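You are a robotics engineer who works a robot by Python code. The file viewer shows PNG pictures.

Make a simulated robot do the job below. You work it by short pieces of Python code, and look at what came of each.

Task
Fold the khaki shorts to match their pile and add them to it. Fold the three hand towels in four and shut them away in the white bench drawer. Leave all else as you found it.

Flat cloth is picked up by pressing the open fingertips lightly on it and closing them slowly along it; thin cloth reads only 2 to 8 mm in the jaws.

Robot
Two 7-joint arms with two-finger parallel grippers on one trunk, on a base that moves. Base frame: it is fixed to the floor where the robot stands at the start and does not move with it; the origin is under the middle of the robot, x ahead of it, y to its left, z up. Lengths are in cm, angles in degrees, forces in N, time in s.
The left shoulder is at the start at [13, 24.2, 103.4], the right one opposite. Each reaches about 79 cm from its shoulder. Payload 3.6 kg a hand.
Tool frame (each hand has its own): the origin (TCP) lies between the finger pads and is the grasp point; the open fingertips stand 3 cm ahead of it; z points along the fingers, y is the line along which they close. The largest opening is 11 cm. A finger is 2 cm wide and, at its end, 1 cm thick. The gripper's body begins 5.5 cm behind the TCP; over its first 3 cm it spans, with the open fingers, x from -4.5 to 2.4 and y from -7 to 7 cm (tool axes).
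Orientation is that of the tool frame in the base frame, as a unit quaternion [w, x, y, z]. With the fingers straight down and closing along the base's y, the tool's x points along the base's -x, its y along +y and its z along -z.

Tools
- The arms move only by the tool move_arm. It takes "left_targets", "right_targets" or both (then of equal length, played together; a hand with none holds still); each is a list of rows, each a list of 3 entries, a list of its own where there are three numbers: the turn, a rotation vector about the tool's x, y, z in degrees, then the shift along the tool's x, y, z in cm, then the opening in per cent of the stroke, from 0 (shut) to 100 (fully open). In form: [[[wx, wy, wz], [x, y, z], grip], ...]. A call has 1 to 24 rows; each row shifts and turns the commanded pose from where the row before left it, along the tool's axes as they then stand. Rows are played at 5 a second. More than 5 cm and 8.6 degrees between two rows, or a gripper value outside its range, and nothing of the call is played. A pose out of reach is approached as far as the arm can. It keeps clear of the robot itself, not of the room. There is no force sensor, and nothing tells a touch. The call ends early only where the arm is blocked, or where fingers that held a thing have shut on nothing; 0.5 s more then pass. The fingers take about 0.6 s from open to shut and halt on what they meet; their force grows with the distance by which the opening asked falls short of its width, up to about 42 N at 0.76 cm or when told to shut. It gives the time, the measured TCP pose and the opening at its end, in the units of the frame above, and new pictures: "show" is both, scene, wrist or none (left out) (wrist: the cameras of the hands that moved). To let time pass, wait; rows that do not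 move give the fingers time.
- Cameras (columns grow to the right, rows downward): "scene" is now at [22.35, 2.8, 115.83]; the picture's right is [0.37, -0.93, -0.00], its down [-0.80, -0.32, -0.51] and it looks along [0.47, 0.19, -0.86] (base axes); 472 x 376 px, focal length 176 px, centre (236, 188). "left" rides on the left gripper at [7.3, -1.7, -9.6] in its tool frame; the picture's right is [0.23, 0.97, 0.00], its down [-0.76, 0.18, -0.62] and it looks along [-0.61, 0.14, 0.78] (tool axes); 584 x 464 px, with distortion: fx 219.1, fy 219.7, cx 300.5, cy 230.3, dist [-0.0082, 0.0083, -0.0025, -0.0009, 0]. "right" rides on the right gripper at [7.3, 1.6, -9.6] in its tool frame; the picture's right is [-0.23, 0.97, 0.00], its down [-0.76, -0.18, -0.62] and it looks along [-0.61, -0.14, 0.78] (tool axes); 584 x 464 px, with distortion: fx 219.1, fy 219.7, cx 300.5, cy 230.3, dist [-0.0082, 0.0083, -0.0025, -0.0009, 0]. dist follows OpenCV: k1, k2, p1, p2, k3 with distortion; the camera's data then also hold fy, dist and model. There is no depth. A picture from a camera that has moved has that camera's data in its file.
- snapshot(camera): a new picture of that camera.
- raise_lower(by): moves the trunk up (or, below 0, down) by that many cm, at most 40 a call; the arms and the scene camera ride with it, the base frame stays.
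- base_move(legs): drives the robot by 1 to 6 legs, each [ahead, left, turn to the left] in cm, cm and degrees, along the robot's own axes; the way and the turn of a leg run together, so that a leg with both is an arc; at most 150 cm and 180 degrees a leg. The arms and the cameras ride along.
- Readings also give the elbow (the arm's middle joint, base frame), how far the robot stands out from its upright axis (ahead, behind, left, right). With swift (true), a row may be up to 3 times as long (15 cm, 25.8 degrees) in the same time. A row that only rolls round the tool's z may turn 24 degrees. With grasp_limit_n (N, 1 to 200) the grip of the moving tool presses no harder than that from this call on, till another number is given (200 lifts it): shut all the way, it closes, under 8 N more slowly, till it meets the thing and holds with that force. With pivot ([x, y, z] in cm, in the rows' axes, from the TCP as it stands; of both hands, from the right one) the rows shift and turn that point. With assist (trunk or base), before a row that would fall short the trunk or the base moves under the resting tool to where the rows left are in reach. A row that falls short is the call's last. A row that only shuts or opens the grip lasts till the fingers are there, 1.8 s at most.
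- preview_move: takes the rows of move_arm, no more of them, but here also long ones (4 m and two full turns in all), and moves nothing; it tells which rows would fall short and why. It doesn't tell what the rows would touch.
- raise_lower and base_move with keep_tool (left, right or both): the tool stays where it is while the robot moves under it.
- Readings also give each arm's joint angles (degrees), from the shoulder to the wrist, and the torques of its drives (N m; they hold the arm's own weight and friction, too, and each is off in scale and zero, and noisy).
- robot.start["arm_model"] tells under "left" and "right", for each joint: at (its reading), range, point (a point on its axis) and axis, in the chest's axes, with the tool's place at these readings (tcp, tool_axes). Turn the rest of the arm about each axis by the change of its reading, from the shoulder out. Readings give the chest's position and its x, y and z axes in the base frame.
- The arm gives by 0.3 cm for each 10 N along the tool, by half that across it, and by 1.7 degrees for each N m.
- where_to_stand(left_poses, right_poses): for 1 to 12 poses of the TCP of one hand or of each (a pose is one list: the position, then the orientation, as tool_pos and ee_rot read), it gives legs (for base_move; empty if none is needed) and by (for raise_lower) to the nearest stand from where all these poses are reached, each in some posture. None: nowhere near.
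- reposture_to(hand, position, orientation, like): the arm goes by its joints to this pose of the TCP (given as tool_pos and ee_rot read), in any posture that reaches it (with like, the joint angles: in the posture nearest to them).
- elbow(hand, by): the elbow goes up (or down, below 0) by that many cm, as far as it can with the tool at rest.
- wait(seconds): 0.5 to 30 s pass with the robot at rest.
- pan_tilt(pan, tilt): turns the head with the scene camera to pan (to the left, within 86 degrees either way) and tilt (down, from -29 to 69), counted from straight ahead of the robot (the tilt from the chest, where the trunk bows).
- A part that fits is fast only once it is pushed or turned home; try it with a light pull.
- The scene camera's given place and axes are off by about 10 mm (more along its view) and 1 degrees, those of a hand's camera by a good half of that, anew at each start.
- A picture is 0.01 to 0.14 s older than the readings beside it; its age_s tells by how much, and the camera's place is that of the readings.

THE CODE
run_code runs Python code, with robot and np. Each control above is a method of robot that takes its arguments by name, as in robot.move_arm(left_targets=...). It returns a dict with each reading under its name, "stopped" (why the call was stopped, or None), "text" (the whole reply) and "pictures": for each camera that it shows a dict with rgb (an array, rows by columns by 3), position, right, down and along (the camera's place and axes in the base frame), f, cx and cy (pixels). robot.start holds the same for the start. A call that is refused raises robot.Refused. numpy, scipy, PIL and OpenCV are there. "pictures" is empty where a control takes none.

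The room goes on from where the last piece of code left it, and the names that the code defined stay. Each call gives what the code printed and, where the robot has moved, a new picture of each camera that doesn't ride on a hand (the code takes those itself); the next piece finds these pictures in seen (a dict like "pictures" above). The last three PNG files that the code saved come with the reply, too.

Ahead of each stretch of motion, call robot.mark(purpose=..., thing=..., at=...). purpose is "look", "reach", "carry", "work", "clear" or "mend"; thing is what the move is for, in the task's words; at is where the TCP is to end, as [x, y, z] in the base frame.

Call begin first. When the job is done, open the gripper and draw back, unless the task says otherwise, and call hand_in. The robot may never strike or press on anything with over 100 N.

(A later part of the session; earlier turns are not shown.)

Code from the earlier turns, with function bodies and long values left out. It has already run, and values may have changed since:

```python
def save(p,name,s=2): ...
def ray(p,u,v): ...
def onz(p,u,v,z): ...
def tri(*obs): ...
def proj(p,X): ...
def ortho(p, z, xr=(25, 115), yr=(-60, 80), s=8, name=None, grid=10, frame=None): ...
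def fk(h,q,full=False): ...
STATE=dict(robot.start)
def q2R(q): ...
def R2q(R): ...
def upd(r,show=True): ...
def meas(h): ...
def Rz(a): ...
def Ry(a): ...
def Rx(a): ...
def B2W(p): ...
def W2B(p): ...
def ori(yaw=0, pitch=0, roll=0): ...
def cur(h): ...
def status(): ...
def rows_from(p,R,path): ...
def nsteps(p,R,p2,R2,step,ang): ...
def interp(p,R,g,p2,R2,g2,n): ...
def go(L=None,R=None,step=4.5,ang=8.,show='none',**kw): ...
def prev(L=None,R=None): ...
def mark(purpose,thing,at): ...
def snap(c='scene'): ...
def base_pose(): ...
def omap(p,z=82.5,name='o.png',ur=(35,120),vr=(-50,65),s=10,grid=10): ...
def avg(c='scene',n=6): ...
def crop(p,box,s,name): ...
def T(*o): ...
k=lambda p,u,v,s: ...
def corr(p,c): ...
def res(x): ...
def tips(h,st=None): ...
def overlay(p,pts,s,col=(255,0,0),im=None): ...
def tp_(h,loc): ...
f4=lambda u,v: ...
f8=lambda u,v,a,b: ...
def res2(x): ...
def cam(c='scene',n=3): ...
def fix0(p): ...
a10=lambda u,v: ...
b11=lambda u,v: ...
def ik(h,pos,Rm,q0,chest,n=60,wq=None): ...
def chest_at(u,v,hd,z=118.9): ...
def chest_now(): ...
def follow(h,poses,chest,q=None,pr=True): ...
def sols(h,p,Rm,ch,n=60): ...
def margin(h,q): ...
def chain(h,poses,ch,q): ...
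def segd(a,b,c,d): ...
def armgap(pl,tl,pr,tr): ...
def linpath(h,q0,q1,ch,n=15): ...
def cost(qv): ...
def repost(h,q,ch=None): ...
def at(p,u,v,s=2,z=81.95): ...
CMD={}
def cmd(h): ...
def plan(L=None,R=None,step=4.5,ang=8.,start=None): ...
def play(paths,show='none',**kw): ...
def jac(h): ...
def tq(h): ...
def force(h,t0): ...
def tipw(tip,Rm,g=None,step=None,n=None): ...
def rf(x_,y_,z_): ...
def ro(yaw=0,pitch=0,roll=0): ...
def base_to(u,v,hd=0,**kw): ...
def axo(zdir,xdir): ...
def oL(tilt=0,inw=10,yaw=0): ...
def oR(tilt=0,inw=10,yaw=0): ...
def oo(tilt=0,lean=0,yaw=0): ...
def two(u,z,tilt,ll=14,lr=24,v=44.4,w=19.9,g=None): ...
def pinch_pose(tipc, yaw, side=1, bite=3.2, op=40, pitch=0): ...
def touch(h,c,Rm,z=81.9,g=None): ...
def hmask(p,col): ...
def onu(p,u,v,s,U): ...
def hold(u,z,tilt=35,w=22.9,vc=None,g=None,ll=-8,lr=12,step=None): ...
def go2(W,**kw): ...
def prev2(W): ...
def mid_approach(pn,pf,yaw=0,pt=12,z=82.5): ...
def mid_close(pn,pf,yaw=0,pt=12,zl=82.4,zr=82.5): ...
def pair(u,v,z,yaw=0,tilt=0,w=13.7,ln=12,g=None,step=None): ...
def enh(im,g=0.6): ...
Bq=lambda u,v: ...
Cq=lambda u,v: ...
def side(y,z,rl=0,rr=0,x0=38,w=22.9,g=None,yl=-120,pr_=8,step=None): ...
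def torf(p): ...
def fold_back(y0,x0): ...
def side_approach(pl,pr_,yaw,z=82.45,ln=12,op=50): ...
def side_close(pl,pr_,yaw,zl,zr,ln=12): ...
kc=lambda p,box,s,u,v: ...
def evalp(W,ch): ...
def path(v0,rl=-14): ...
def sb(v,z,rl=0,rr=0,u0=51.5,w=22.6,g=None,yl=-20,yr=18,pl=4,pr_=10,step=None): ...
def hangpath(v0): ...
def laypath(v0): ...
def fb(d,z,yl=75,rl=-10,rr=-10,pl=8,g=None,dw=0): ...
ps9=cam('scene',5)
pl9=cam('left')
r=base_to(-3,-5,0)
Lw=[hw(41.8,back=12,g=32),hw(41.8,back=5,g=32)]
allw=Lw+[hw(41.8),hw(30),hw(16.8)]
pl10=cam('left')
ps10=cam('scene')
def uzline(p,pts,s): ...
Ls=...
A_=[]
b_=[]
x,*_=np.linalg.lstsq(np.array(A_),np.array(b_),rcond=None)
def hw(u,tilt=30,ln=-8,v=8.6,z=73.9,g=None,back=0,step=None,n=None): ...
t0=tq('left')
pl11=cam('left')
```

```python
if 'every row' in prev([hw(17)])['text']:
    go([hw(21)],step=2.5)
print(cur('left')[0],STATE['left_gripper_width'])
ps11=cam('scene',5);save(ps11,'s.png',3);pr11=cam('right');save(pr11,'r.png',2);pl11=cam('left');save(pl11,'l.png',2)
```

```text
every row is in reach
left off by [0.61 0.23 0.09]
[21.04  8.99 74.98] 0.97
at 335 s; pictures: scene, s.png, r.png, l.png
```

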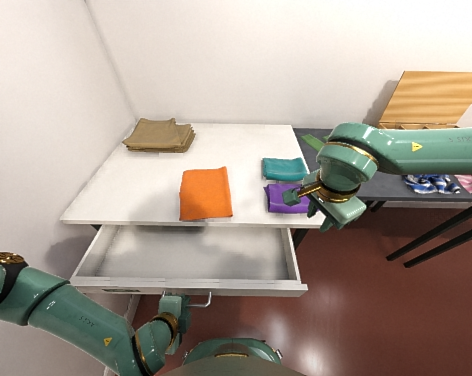

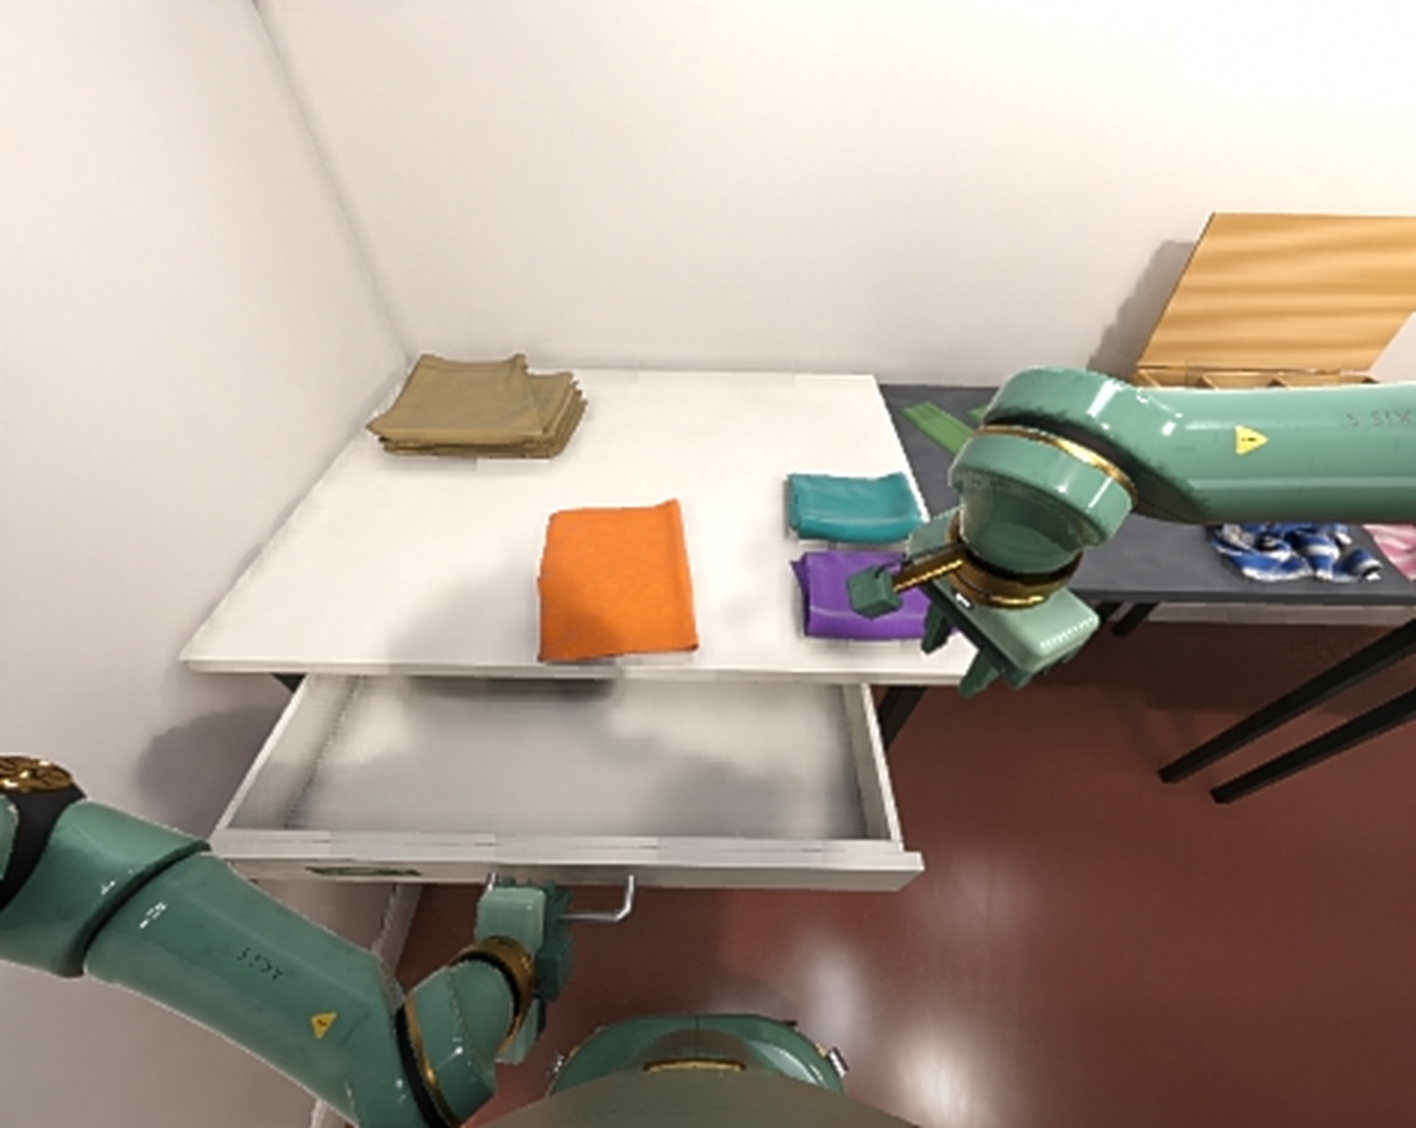

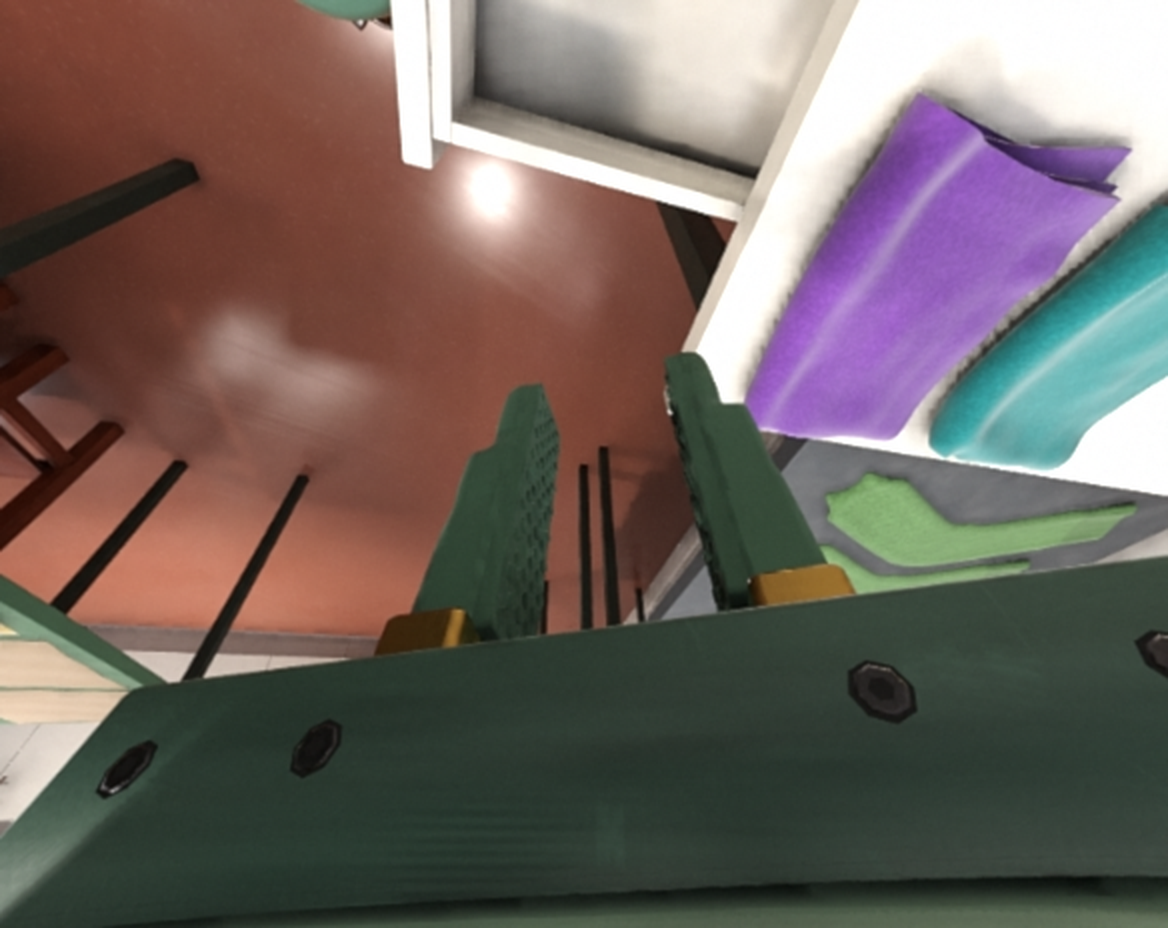

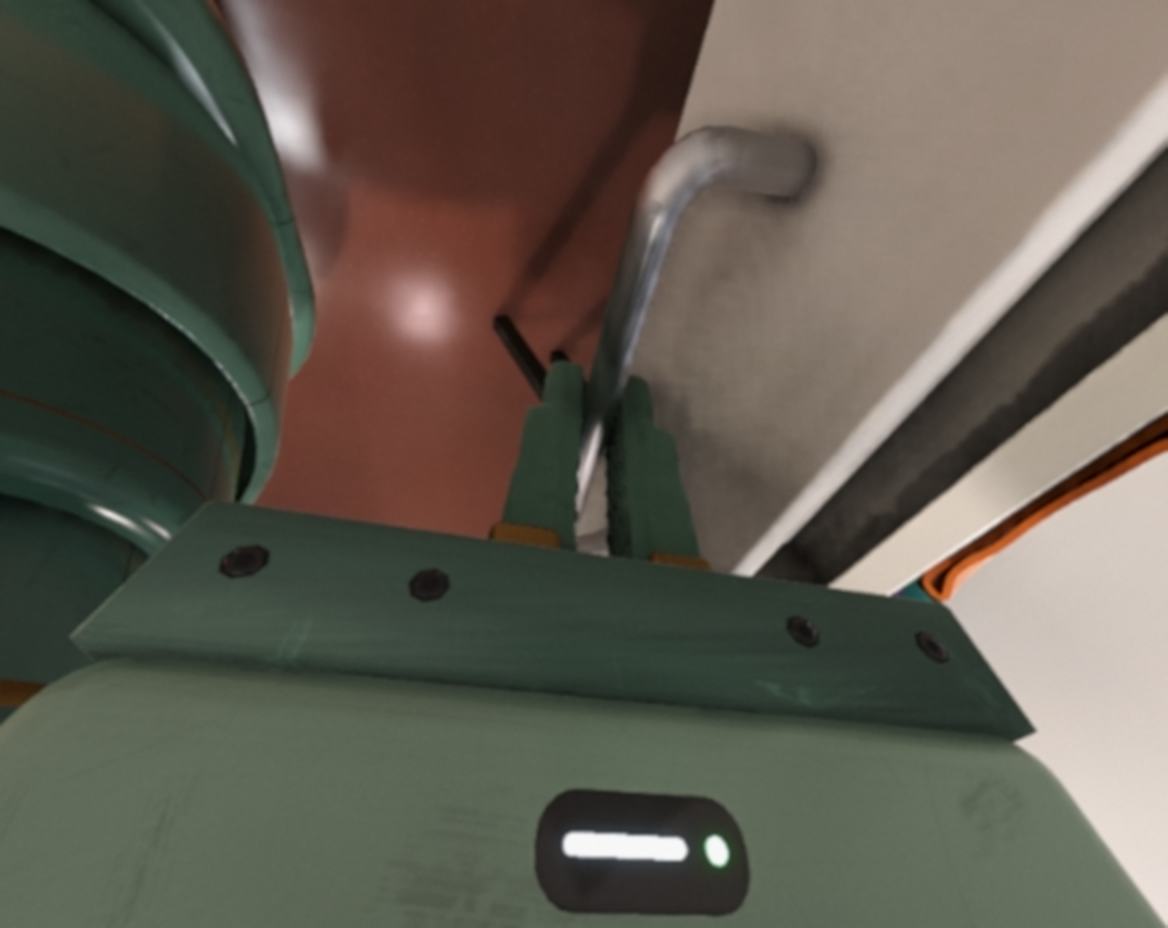

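```python
print('front outer',T(k(pr11,403,163,2),k(ps11,923,871,3)));print('front inner',T(k(pr11,433,169,2),k(ps11,918,853,3)))
print('box corner',T(k(pr11,452,122,2),k(ps11,893,841,3)))
for z in (68,69,70,71,72):
    print(z,'R',at(pr11,473,95,2,z).round(1),at(pr11,700,162,2,z).round(1),'S',at(ps11,846,690,3,z).round(1),at(ps11,867,835,3,z).round(1),'left',at(ps11,358,680,3,z).round(1),at(ps11,287,826,3,z).round(1))
print([at(ps11,x,y,3,77.5).round(1) for x,y in [(312,676),(224,829),(860,686),(893,841)]])
enh(crop(ps11,(255,215,320,300),12,'c1.png'),1.3).save('c1.png')
enh(crop(ps11,(60,215,135,295),12,'c2.png'),1.3).save('c2.png')
```

```text
front outer (array([ 24.98, -26.71,  78.43]), [0.18, 0.18])
front inner (array([ 26.56, -26.67,  78.32]), [0.17, 0.17])
box corner (array([ 27.61, -24.33,  78.31]), [0.05, 0.05])
68 R [ 27.1 -24.9  68. ] [ 44.3 -24.9  68. ] S [ 50.  -25.6  68. ] [ 31.  -24.9  68. ] left [50.3 43.4 68. ] [31.1 43.  68. ]
69 R [ 27.3 -24.7  69. ] [ 44.  -24.7  69. ] S [ 49.5 -25.3  69. ] [ 30.7 -24.6  69. ] left [49.7 42.7 69. ] [30.8 42.3 69. ]
70 R [ 27.4 -24.6  70. ] [ 43.8 -24.6  70. ] S [ 48.9 -25.   70. ] [ 30.4 -24.3  70. ] left [49.1 42.  70. ] [30.5 41.6 70. ]
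71 R [ 27.6 -24.4  71. ] [ 43.5 -24.4  71. ] S [ 48.3 -24.7  71. ] [ 30.1 -24.   71. ] left [48.6 41.3 71. ] [30.2 40.9 71. ]
72 R [ 27.7 -24.2  72. ] [ 43.2 -24.2  72. ] S [ 47.8 -24.3  72. ] [ 29.9 -23.7  72. ] left [48.  40.6 72. ] [30.  40.2 72. ]
[array([45.4, 42.4, 77.5]), array([28.1, 42.3, 77.5]), array([ 45.3, -24.5,  77.5]), array([ 27.8, -24.6,  77.5])]
at 335 s; pictures: c1.png, c2.png
```

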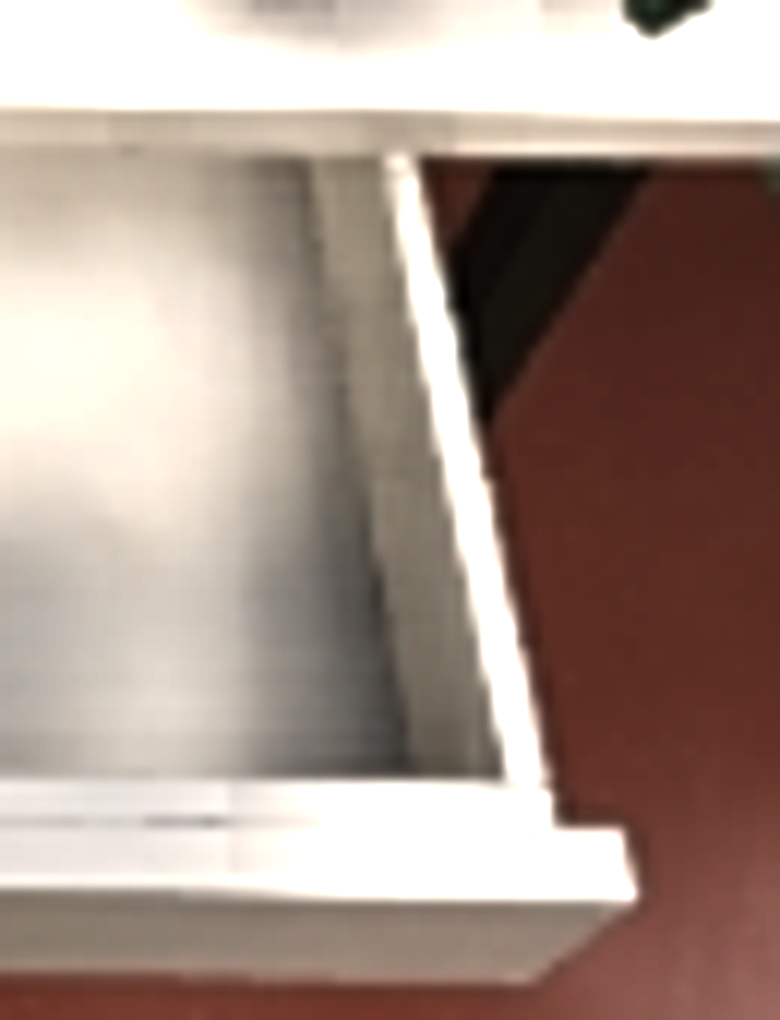

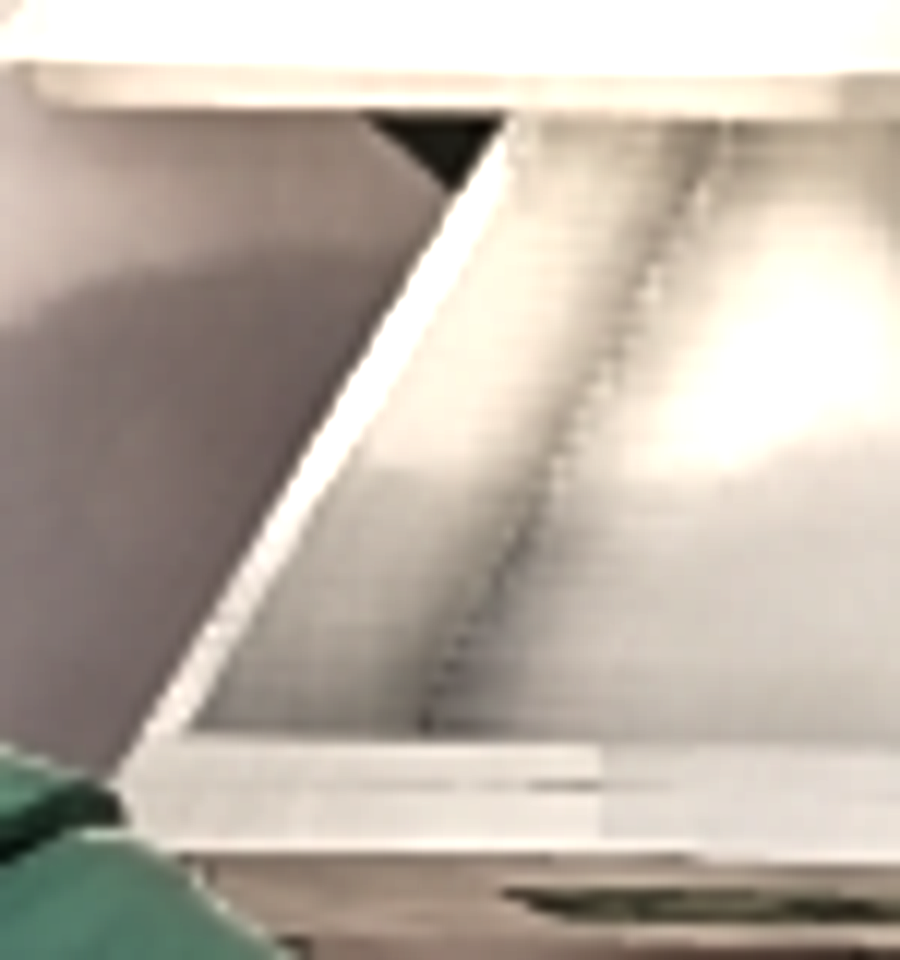

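```python
def droppath(vc,ue=30.5,yaw=0):
    return [pair(ue+19,vc,95.5,yaw,5),pair(ue+13.5,vc,89.5,0,8),pair(ue+8.5,vc,82,0,8),pair(ue+4.5,vc,76.5,0,7),pair(ue,vc,73.2,0,5)]
for z in (104,108,112):
    ch=chest_at(-3.5,-4.9,0.7,z);print(z)
    print('  pick or',evalp([pair(59.2,6,82.4,6.5,0,13.4,12),pair(57,6,96,3,5)],ch))
    print('  pick pu',evalp([pair(49,-27.5,82.2,0,35,13.4,12),pair(49,-25,95,0,12)],ch))
    print('  pick te',evalp([pair(66,-27.5,82.2,0,35,13.4,12),pair(60,-25,95,0,12)],ch))
    for vc in (28,7.5,-13): print('  drop',vc,evalp(droppath(vc),ch))
```

```text
104
  pick or l err 0.0 d 48-49 elbv 37 lim 21 | r err 0.0 d 53-56 elbv -27 lim 25
  pick pu l err 0.0 d 45-50 elbv 11 lim 10 | r err 0.0 d 29-38 elbv -56 lim 10
  pick te l err 0.0 d 57-58 elbv 8 lim 4 | r err 0.0 d 45-48 elbv -51 lim 41
  drop 28 l err 0.0 d 29-45 elbv 51 lim 11 | r err 5.6 d 48-57 elbv -15 lim 2
  drop 7.5 l err 2.9 d 25-41 elbv 46 lim 2 | r err 0.0 d 33-47 elbv -31 lim 16
  drop -13 l err 0.0 d 30-46 elbv 27 lim 12 | r err 3.0 d 25-40 elbv -49 lim 2
108
  pick or l err 0.0 d 48-51 elbv 36 lim 24 | r err 0.0 d 54-58 elbv -25 lim 21
  pick pu l err 0.0 d 47-50 elbv 12 lim 12 | r err 0.0 d 31-38 elbv -56 lim 15
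  pick te l err 0.0 d 59-59 elbv 7 lim 3 | r err 0.0 d 47-49 elbv -50 lim 41
  drop 28 l err 0.0 d 32-46 elbv 51 lim 16 | r err 5.2 d 50-57 elbv -15 lim 2
  drop 7.5 l err 0.4 d 25-41 elbv 46 lim 2 | r err 0.0 d 35-48 elbv -31 lim 13
  drop -13 l err 0.0 d 32-46 elbv 27 lim 18 | r err 0.4 d 25-41 elbv -48 lim 2
112
  pick or l err 0.0 d 49-53 elbv 35 lim 27 | r err 0.0 d 55-59 elbv -21 lim 15
  pick pu l err 0.0 d 48-51 elbv 13 lim 15 | r err 0.0 d 34-39 elbv -56 lim 19
  pick te l err 2.3 d 59-60 elbv 6 lim 2 | r err 0.0 d 50-50 elbv -50 lim 43
  drop 28 l err 0.0 d 35-47 elbv 51 lim 9 | r err 6.3 d 51-58 elbv -15 lim 2
  drop 7.5 l err 0.0 d 28-42 elbv 45 lim 9 | r err 0.0 d 37-48 elbv -31 lim 11
  drop -13 l err 0.0 d 35-47 elbv 27 lim 24 | r err 0.0 d 28-42 elbv -48 lim 8
at 335 s; pictures: none, as the robot has not moved
```

```python
appr=[(tipw((25,12,90),oo(15,-10)),None),pair(45,6,92,4,5,16),pair(59.2,6,86,6.5,0,13.4,12),pair(59.2,6,82.4,6.5,0,13.4,12),pair(58,7,96,4,3)]
for z in (108,):
  for bp in [(-3.5,-5,10),(-3.5,-5,20),(-3.5,-5,30),(-3.5,0,10),(-3.5,0,20),(-3.5,-9,30),(-3.5,-9,38)]:
    ch=chest_at(*bp,z)
    print(bp,'pick',evalp(appr,ch));print('     drop',evalp(appr+droppath(26),ch))
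```

```text
(-3.5, -5, 10) pick l err 5.9 d 25-55 elbv 37 lim 2 | r err 0.0 d 38-53 elbv -28 lim 32
     drop l err 5.9 d 25-55 elbv 44 lim 2 | r err 0.0 d 38-56 elbv -12 lim 10
(-3.5, -5, 20) pick l err 2.6 d 25-59 elbv 41 lim 2 | r err 0.0 d 34-49 elbv -30 lim 21
     drop l err 2.6 d 25-59 elbv 43 lim 2 | r err 0.0 d 34-51 elbv -11 lim 17
(-3.5, -5, 30) pick l err 3.5 d 26-60 elbv 44 lim 2 | r err 0.0 d 30-45 elbv -31 lim 11
     drop l err 3.5 d 26-60 elbv 51 lim 2 | r err 0.0 d 30-46 elbv -9 lim 11
(-3.5, 0, 10) pick l err 4.4 d 25-55 elbv 37 lim 2 | r err 0.0 d 36-51 elbv -28 lim 26
     drop l err 4.4 d 25-55 elbv 48 lim 2 | r err 0.0 d 36-52 elbv -12 lim 18
(-3.5, 0, 20) pick l err 1.3 d 25-60 elbv 41 lim 2 | r err 0.0 d 32-47 elbv -30 lim 16
     drop l err 1.3 d 25-60 elbv 46 lim 2 | r err 0.0 d 32-47 elbv -10 lim 14
(-3.5, -9, 30) pick l err 8.2 d 25-60 elbv 44 lim 2 | r err 0.0 d 32-46 elbv -31 lim 16
     drop l err 8.2 d 25-60 elbv 47 lim 2 | r err 0.0 d 32-49 elbv -10 lim 15
(-3.5, -9, 38) pick l err 8.0 d 29-60 elbv 42 lim 2 | r err 0.0 d 28-43 elbv -31 lim 9
     drop l err 8.0 d 29-60 elbv 42 lim 2 | r err 0.0 d 28-46 elbv -8 lim 9
at 335 s; pictures: none, as the robot has not moved
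```

```python
go([hw(18.4)],step=2)
mark('clear','white bench drawer handle',(17,9,80))
go([hw(19.0,g=25,n=2),(None,None,25,None,1)])
Lw=[hw(19,back=4),tipw((21,10,86),oo(20,-9),40),tipw((34,8,97),oo(8,-12),50),tipw((48,3,102),oo(3,-12,-6),50)]
Rw=[None,None,tipw((40,-20,101),oo(5,5,0),45),tipw((47,-13,102),oo(3,12,-6),50)]
follow('left',[w[:2] for w in Lw],chest_now())
if 'every row' in prev(Lw,Rw)['text']:
    r=go(Lw[:1],step=2)
    mark('reach','orange hand towel',(58.4,12.6,87))
    r=go(Lw[1:],Rw[1:])
status()
ps12=cam('scene');save(ps12,'s.png',3)
```

```text
left off by [0.65 0.26 0.11]
left [16.45  9.32 78.32] err 0.0 [  49.   41. -125.  137.   19. -107.   58.] elb [ 18.  38. 101.] sh-wr 27.3
left [19.99 10.47 88.78] err 5.8 [  55.   45.  -93.  142.   66. -108.   39.] elb [ 20.  39. 104.] sh-wr 25.1
left [33.59  8.62 99.91] err 0.0 [  79.   48.  -75.  133.  108. -104.   24.] elb [ 25.  40. 114.] sh-wr 29.2
left [ 47.91   3.64 104.93] err 0.0 [  89.   27.  -73.   91.  123. -112.    2.] elb [ 31.  31. 117.] sh-wr 46.3
left hand would fall short: row 2, 3, 4 (row 2: joint 4 at its end (1 is at the shoulder); short by 7.8 cm and 7.0 degrees; another posture of the arm reaches the last pose; with assist the robot looks for a place from which the rows are in reach)
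left p [18.48  8.77 74.86] z [ 0.49 -0.14 -0.86] y [ 0.87 -0.01  0.5 ] w 2.77 q [51.1, 38.3, -125.4, 129.2, 17.9, -98.8, 57.1] elb [ 19.08  36.84 100.68]
right p [ 35.25 -24.75 101.18] z [ 0.07 -0.15 -0.99] y [ 0.9   0.44 -0.  ] w 3.28 q [108.0, 46.4, -103.4, 128.1, -127.7, 108.3, -69.0] elb [ 26.68 -49.6  124.3 ]
base [-3.52 -4.91] 0.7 chest [  0.97  -5.06 120.86] out [44.0, 32.0, 49.0, 52.0] t 336.6
at 337 s; pictures: scene, s.png
```

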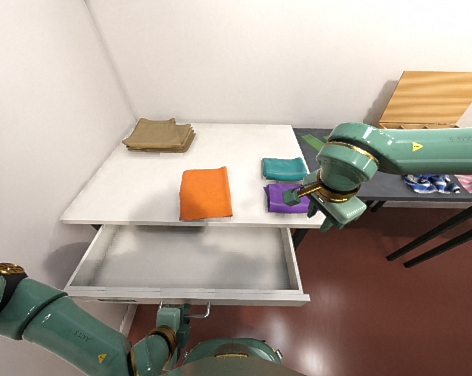

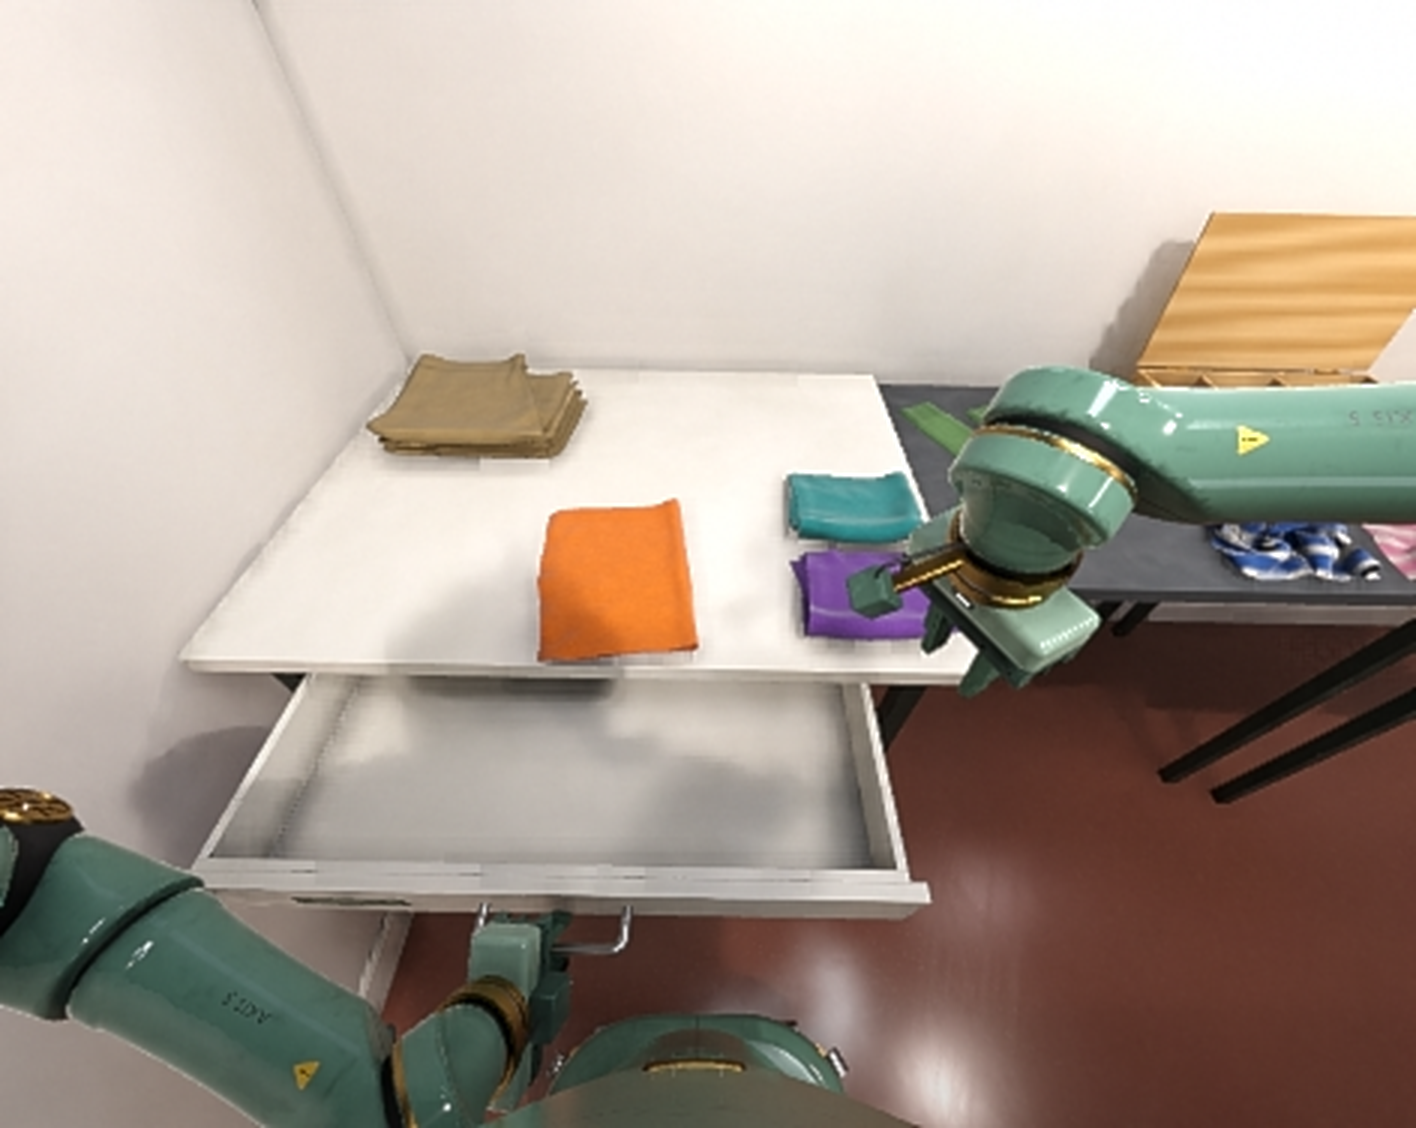

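```python
Lw=[hw(19,back=3.2),tipw((18.7,7.5,80.5),oo(6,4),25),tipw((28,6,84),oo(2,0),40),tipw((39,5,95),oo(3,-10),50),tipw((48,3,102),oo(3,-12,-6),50)]
Rw=[None,None,None,tipw((40,-20,101),oo(5,5,0),45),tipw((47,-13,102),oo(3,12,-6),50)]
follow('left',[w[:2] for w in Lw],chest_now())
if 'every row' in prev(Lw,Rw)['text']:
    r=go(Lw[:2],step=2.5)
    mark('reach','orange hand towel',(58.4,12.6,87))
    r=go(Lw[2:],Rw[2:])
status()
```

```text
left [16.85  9.21 77.63] err 0.0 [  50.   41. -125.  136.   19. -105.   58.] elb [ 18.  38. 101.] sh-wr 28.1
left [18.39  7.29 83.48] err 0.0 [  58.   33. -103.  139.   81. -124.   60.] elb [ 23.  34. 103.] sh-wr 26.4
left [27.9  6.  87. ] err 0.0 [  67.   35.  -90.  128.   94. -112.   39.] elb [ 26.  35. 107.] sh-wr 31.5
left [38.85  5.52 97.95] err 0.0 [  79.   37.  -76.  116.  112. -107.   19.] elb [ 28.  36. 113.] sh-wr 36.9
left [ 47.91   3.64 104.93] err 0.0 [  88.   27.  -72.   91.  123. -113.    3.] elb [ 31.  31. 117.] sh-wr 46.3
left hand would fall short: row 2, 3 (row 2: the arm would meet the robot's body; short by 5.4 cm and 23.0 degrees; another posture of the arm reaches the last pose; with assist the robot looks for a place from which the rows are in reach)
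left p [18.48  8.77 74.86] z [ 0.49 -0.14 -0.86] y [ 0.87 -0.01  0.5 ] w 2.77 q [51.1, 38.3, -125.4, 129.2, 17.9, -98.8, 57.1] elb [ 19.08  36.84 100.68]
right p [ 35.25 -24.75 101.18] z [ 0.07 -0.15 -0.99] y [ 0.9   0.44 -0.  ] w 3.28 q [108.0, 46.4, -103.4, 128.1, -127.7, 108.3, -69.0] elb [ 26.68 -49.6  124.3 ]
base [-3.52 -4.91] 0.7 chest [  0.97  -5.06 120.86] out [44.0, 32.0, 49.0, 52.0] t 336.6
at 337 s; pictures: scene
```

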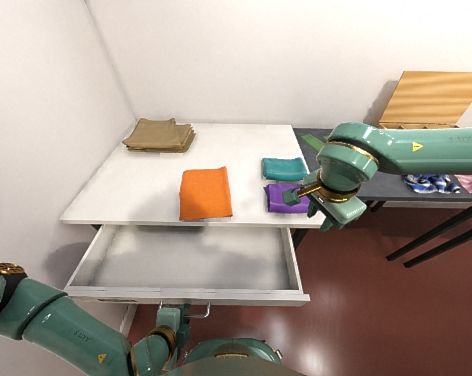

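```python
import io,contextlib
def qprev(L=None,R=None):
    with contextlib.redirect_stdout(io.StringIO()): r=prev(L,R)
    return r['text']
for tl,ln,v_ in [(6,-8,9),(6,-20,10),(0,-20,10),(6,-30,11),(12,-30,11),(0,-8,9)]:
    Lw=[hw(19,back=3.2),tipw((19,v_,79.8),oo(tl,ln),25),tipw((28,v_,82),oo(2,-14),40),tipw((39,6,95),oo(3,-12),50),tipw((48,3,102),oo(3,-12,-6),50)]
    print(tl,ln,qprev(Lw)[:150])
```

```text
6 -8 every row is in reach
6 -20 every row is in reach
0 -20 every row is in reach
6 -30 every row is in reach
12 -30 every row is in reach
0 -8 every row is in reach
at 337 s; pictures: scene
```

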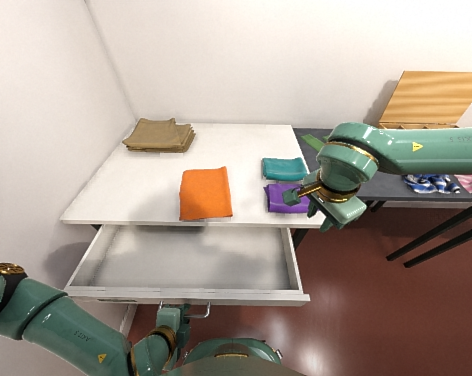

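```python
Lw=[hw(19,back=3.2),tipw((18.8,9,80),oo(5,-12),25),tipw((28,9,82.5),oo(2,-14),40),tipw((39,6,95),oo(3,-12),50),tipw((48,3,102),oo(3,-12,-6),50)]
Rw=[None,None,None,tipw((40,-20,101),oo(5,5,0),45),tipw((47,-13,102),oo(3,12,-6),50)]
mark('clear','white bench drawer handle',(19,9,83))
if 'every row' in prev(Lw,Rw)['text']:
    r=go(Lw[:2],step=2.5)
    if not r.get('bad'):
        mark('reach','orange hand towel',(58.4,12.6,87))
        r=go(Lw[2:],Rw[2:])
    if not r.get('bad'):
        r=base_to(-3.5,-4.9,13);print(r['stopped'])
        r=upd(robot.raise_lower(by=-12));CMD.clear();print(r['stopped'])
status()
ps12=cam('scene',5);save(ps12,'s.png',3);pl12=cam('left');pr12=cam('right');save(pl12,'l.png',2);save(pr12,'r.png',2)
```

```text
every row is in reach
None
None
left p [44.87 14.44 93.01] z [ 0.07 -0.2  -0.98] y [0.99 0.11 0.05] w 5.48 q [106.9, 32.0, -87.7, 102.3, 125.0, -97.1, 2.7] elb [ 25.48  40.93 109.89]
right p [47.42 -2.58 93.11] z [ 0.03  0.21 -0.98] y [0.99 0.11 0.05] w 5.59 q [108.1, 35.0, -88.8, 108.5, -116.0, 95.9, -38.7] elb [ 42.28 -35.09 110.39]
base [-3.91 -5.37] 12.6 chest [  4.95  -3.05 109.02] out [58.0, 30.0, 44.0, 46.0] t 344.2
at 344 s; pictures: scene, s.png, l.png, r.png
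```

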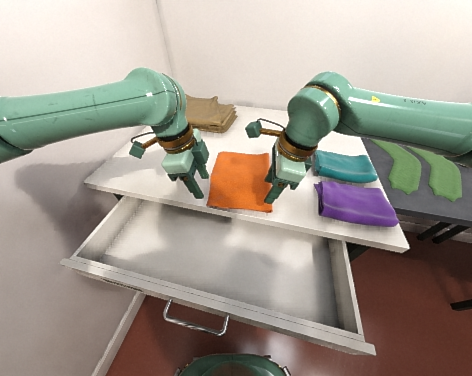

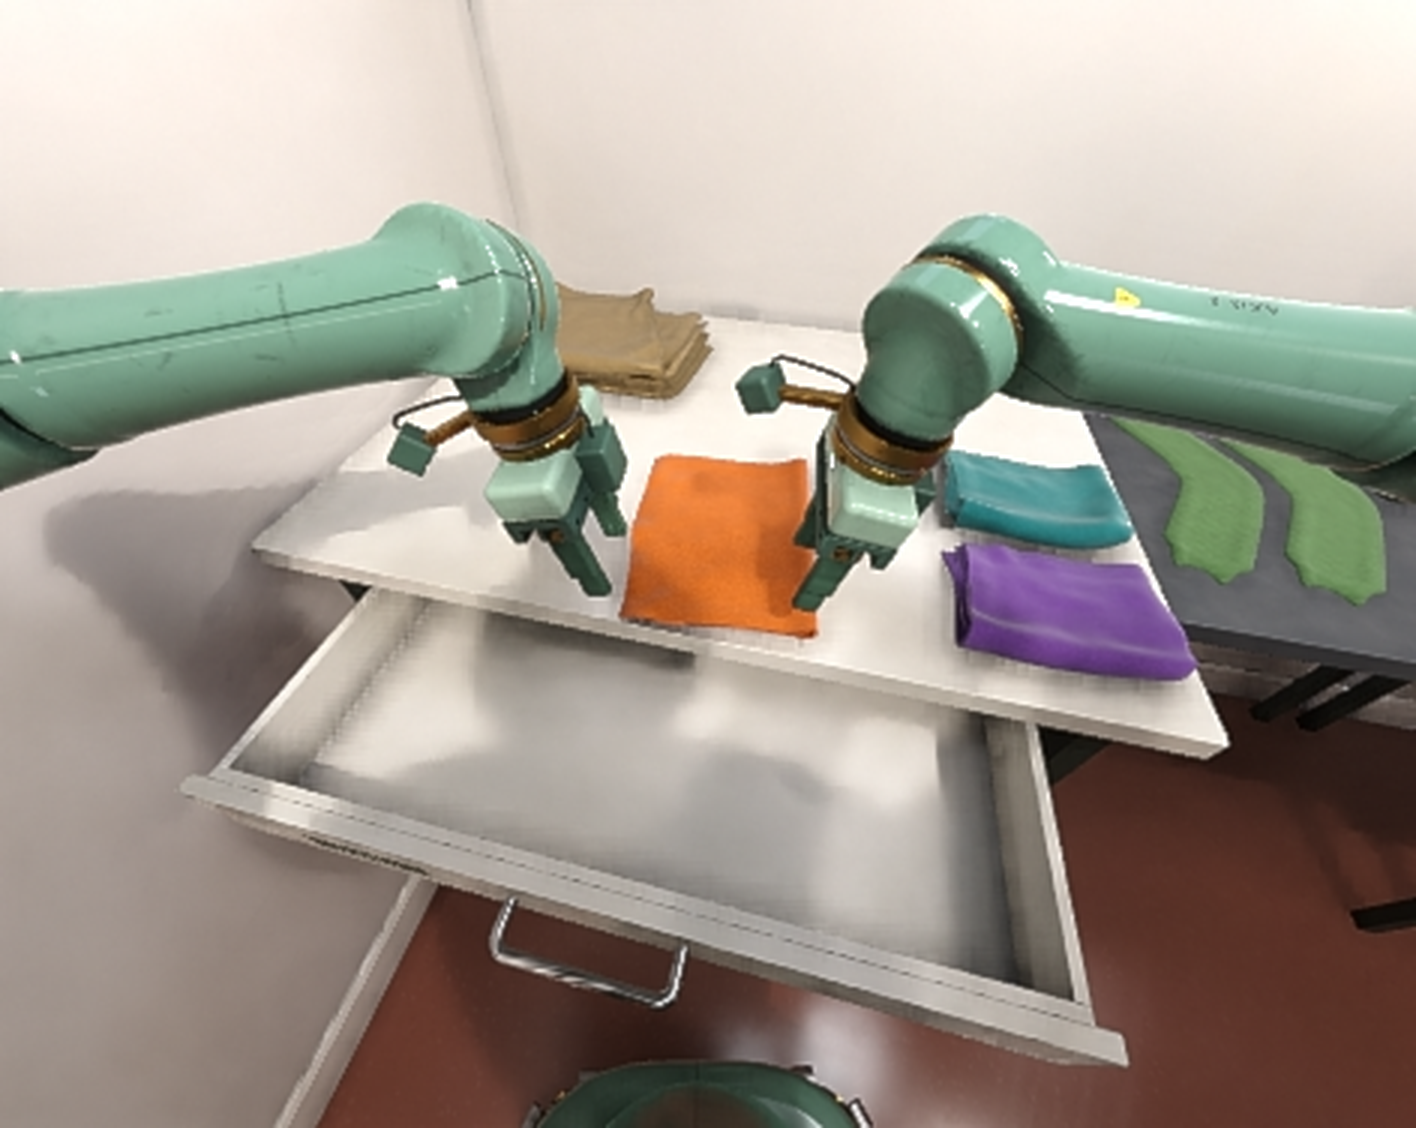

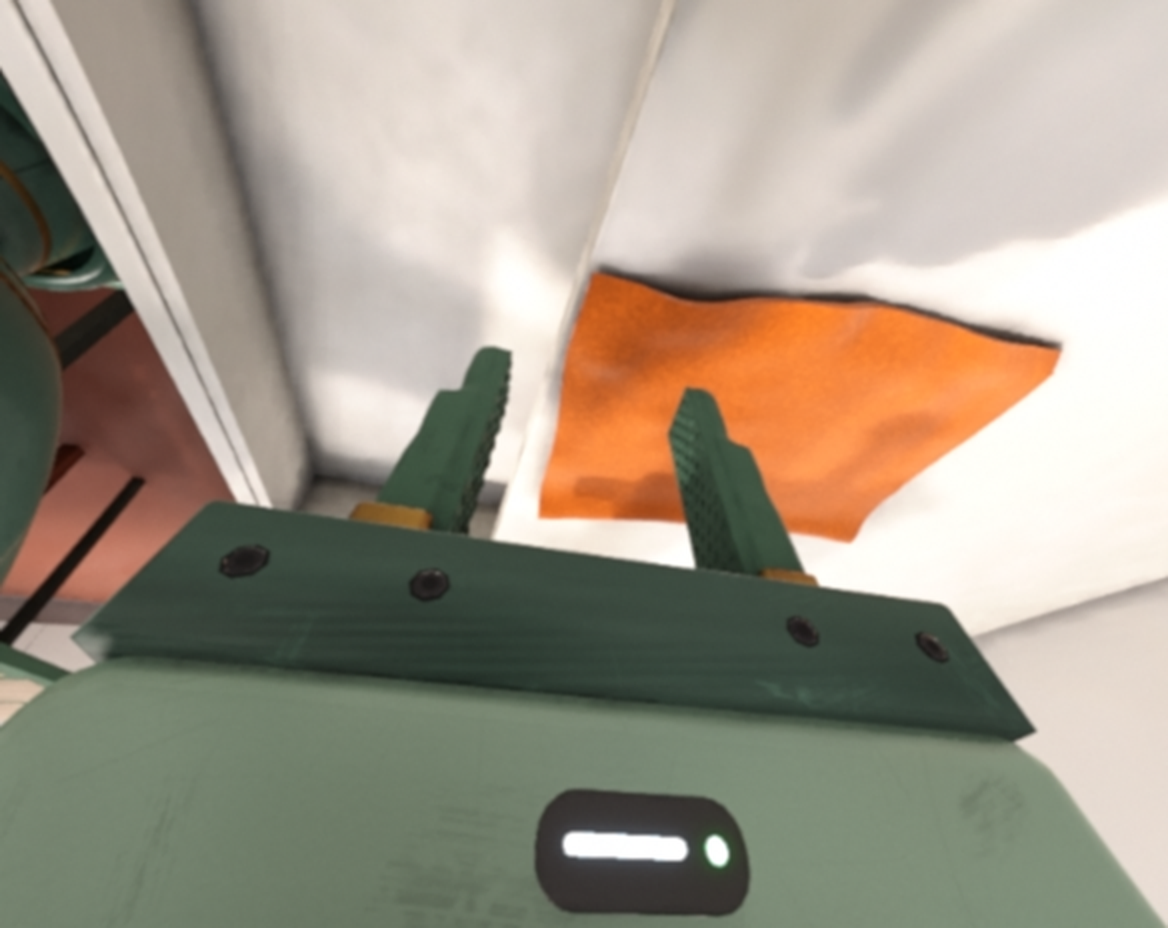

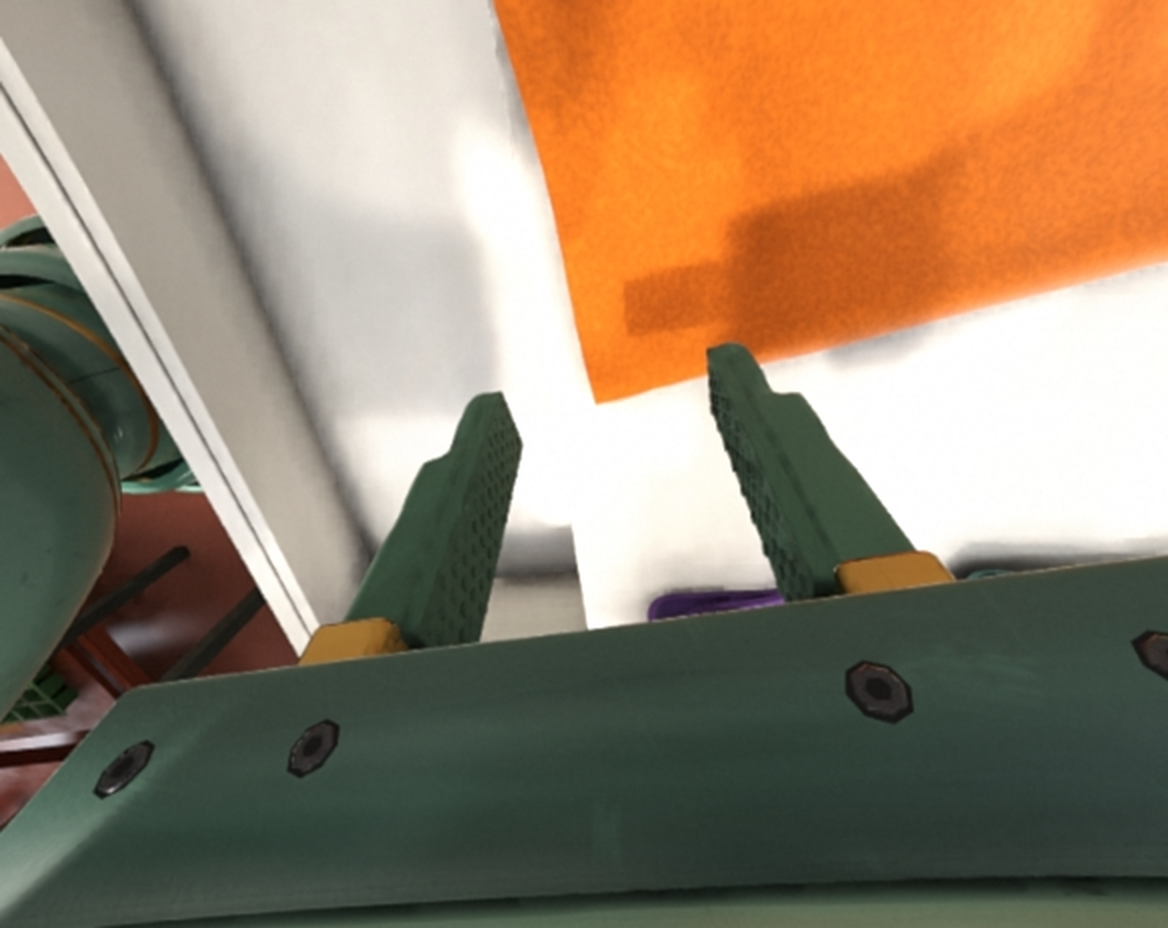

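```python
NL=T(k(pl12,593,273,2),k(ps12,620,618,3),k(ps9,648,793,3),k(pl9,581,212,2))
NR=T(k(pl12,539,517,2),k(pr12,597,403,2),k(ps12,816,634,3),k(ps9,835,877,3))
FL=T(k(pl12,1061,350,2),k(pl9,752,460,2),k(ps9,730,604,3))
FR=T(k(pl12,852,541,2),k(ps12,805,460,3),k(ps9,881,643,3),k(pl9,590,533,2))
print(NL,NR,FL,FR,sep='\n')
ML=(NL[0]+FL[0])/2;MR=(NR[0]+FR[0])/2;print(ML,MR)
print(at(pl12,860,303,2,82.6),at(pl12,720,300,2,82.6),at(pr12,1100,277,2,83))
```

```text
(array([45.09, 13.67, 82.3 ]), [0.1, 0.21, 0.26, 0.03])
(array([46.92, -4.49, 83.55]), [0.15, 0.16, 0.28, 0.32])
(array([69.88, 17.43, 81.87]), [0.18, 0.19, 0.35])
(array([72.91, -0.86, 83.17]), [0.26, 0.15, 0.21, 0.1])
[57.49 15.55 82.08] [59.91 -2.68 83.36]
[56.89 16.43 82.6 ] [50.76 14.48 82.6 ] [67.91 -1.56 83.  ]
at 344 s; pictures: none, as the robot has not moved
```

```python
pl_=np.array([58.35,12.45,0]);pr_=np.array([59.7,-0.85,0]);yw=6.3
Ol,Or=oo(0,-12,yw),oo(0,12,yw)
W=[(tipw(pl_+[-2,0.5,87],Ol,50),tipw(pr_+[-2,-0.5,87.5],Or,50)),(tipw(pl_+[0,0,84.3],Ol,50),tipw(pr_+[0,0,84.5],Or,50))]
full=W+[pair(58,7,96,4,3)]+droppath(27)
print(evalp(full,chest_now()))
if prev2(full):
    go2(W)
    t0={h:tq(h) for h in('left','right')}
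    go([tipw(pl_+[0,0,82.45],Ol)],[tipw(pr_+[0,0,82.45],Or)],step=1)
    for h in t0: print(h,CMD[h][0],cur(h)[0],force(h,t0[h]))
pl13=cam('left');pr13=cam('right');save(pl13,'l.png',2);save(pr13,'r.png',2)
```

```text
l err 0.0 d 35-57 elbv 52 lim 24 | r err 0.0 d 47-55 elbv -11 lim 12
every row is in reach
left [58.28 13.07 85.38] [58.26 13.11 85.55] [-4.89  2.74  7.21]
right [59.77 -1.47 85.38] [59.81 -1.4  85.54] [1.7  0.61 6.38]
at 347 s; pictures: scene, l.png, r.png
```

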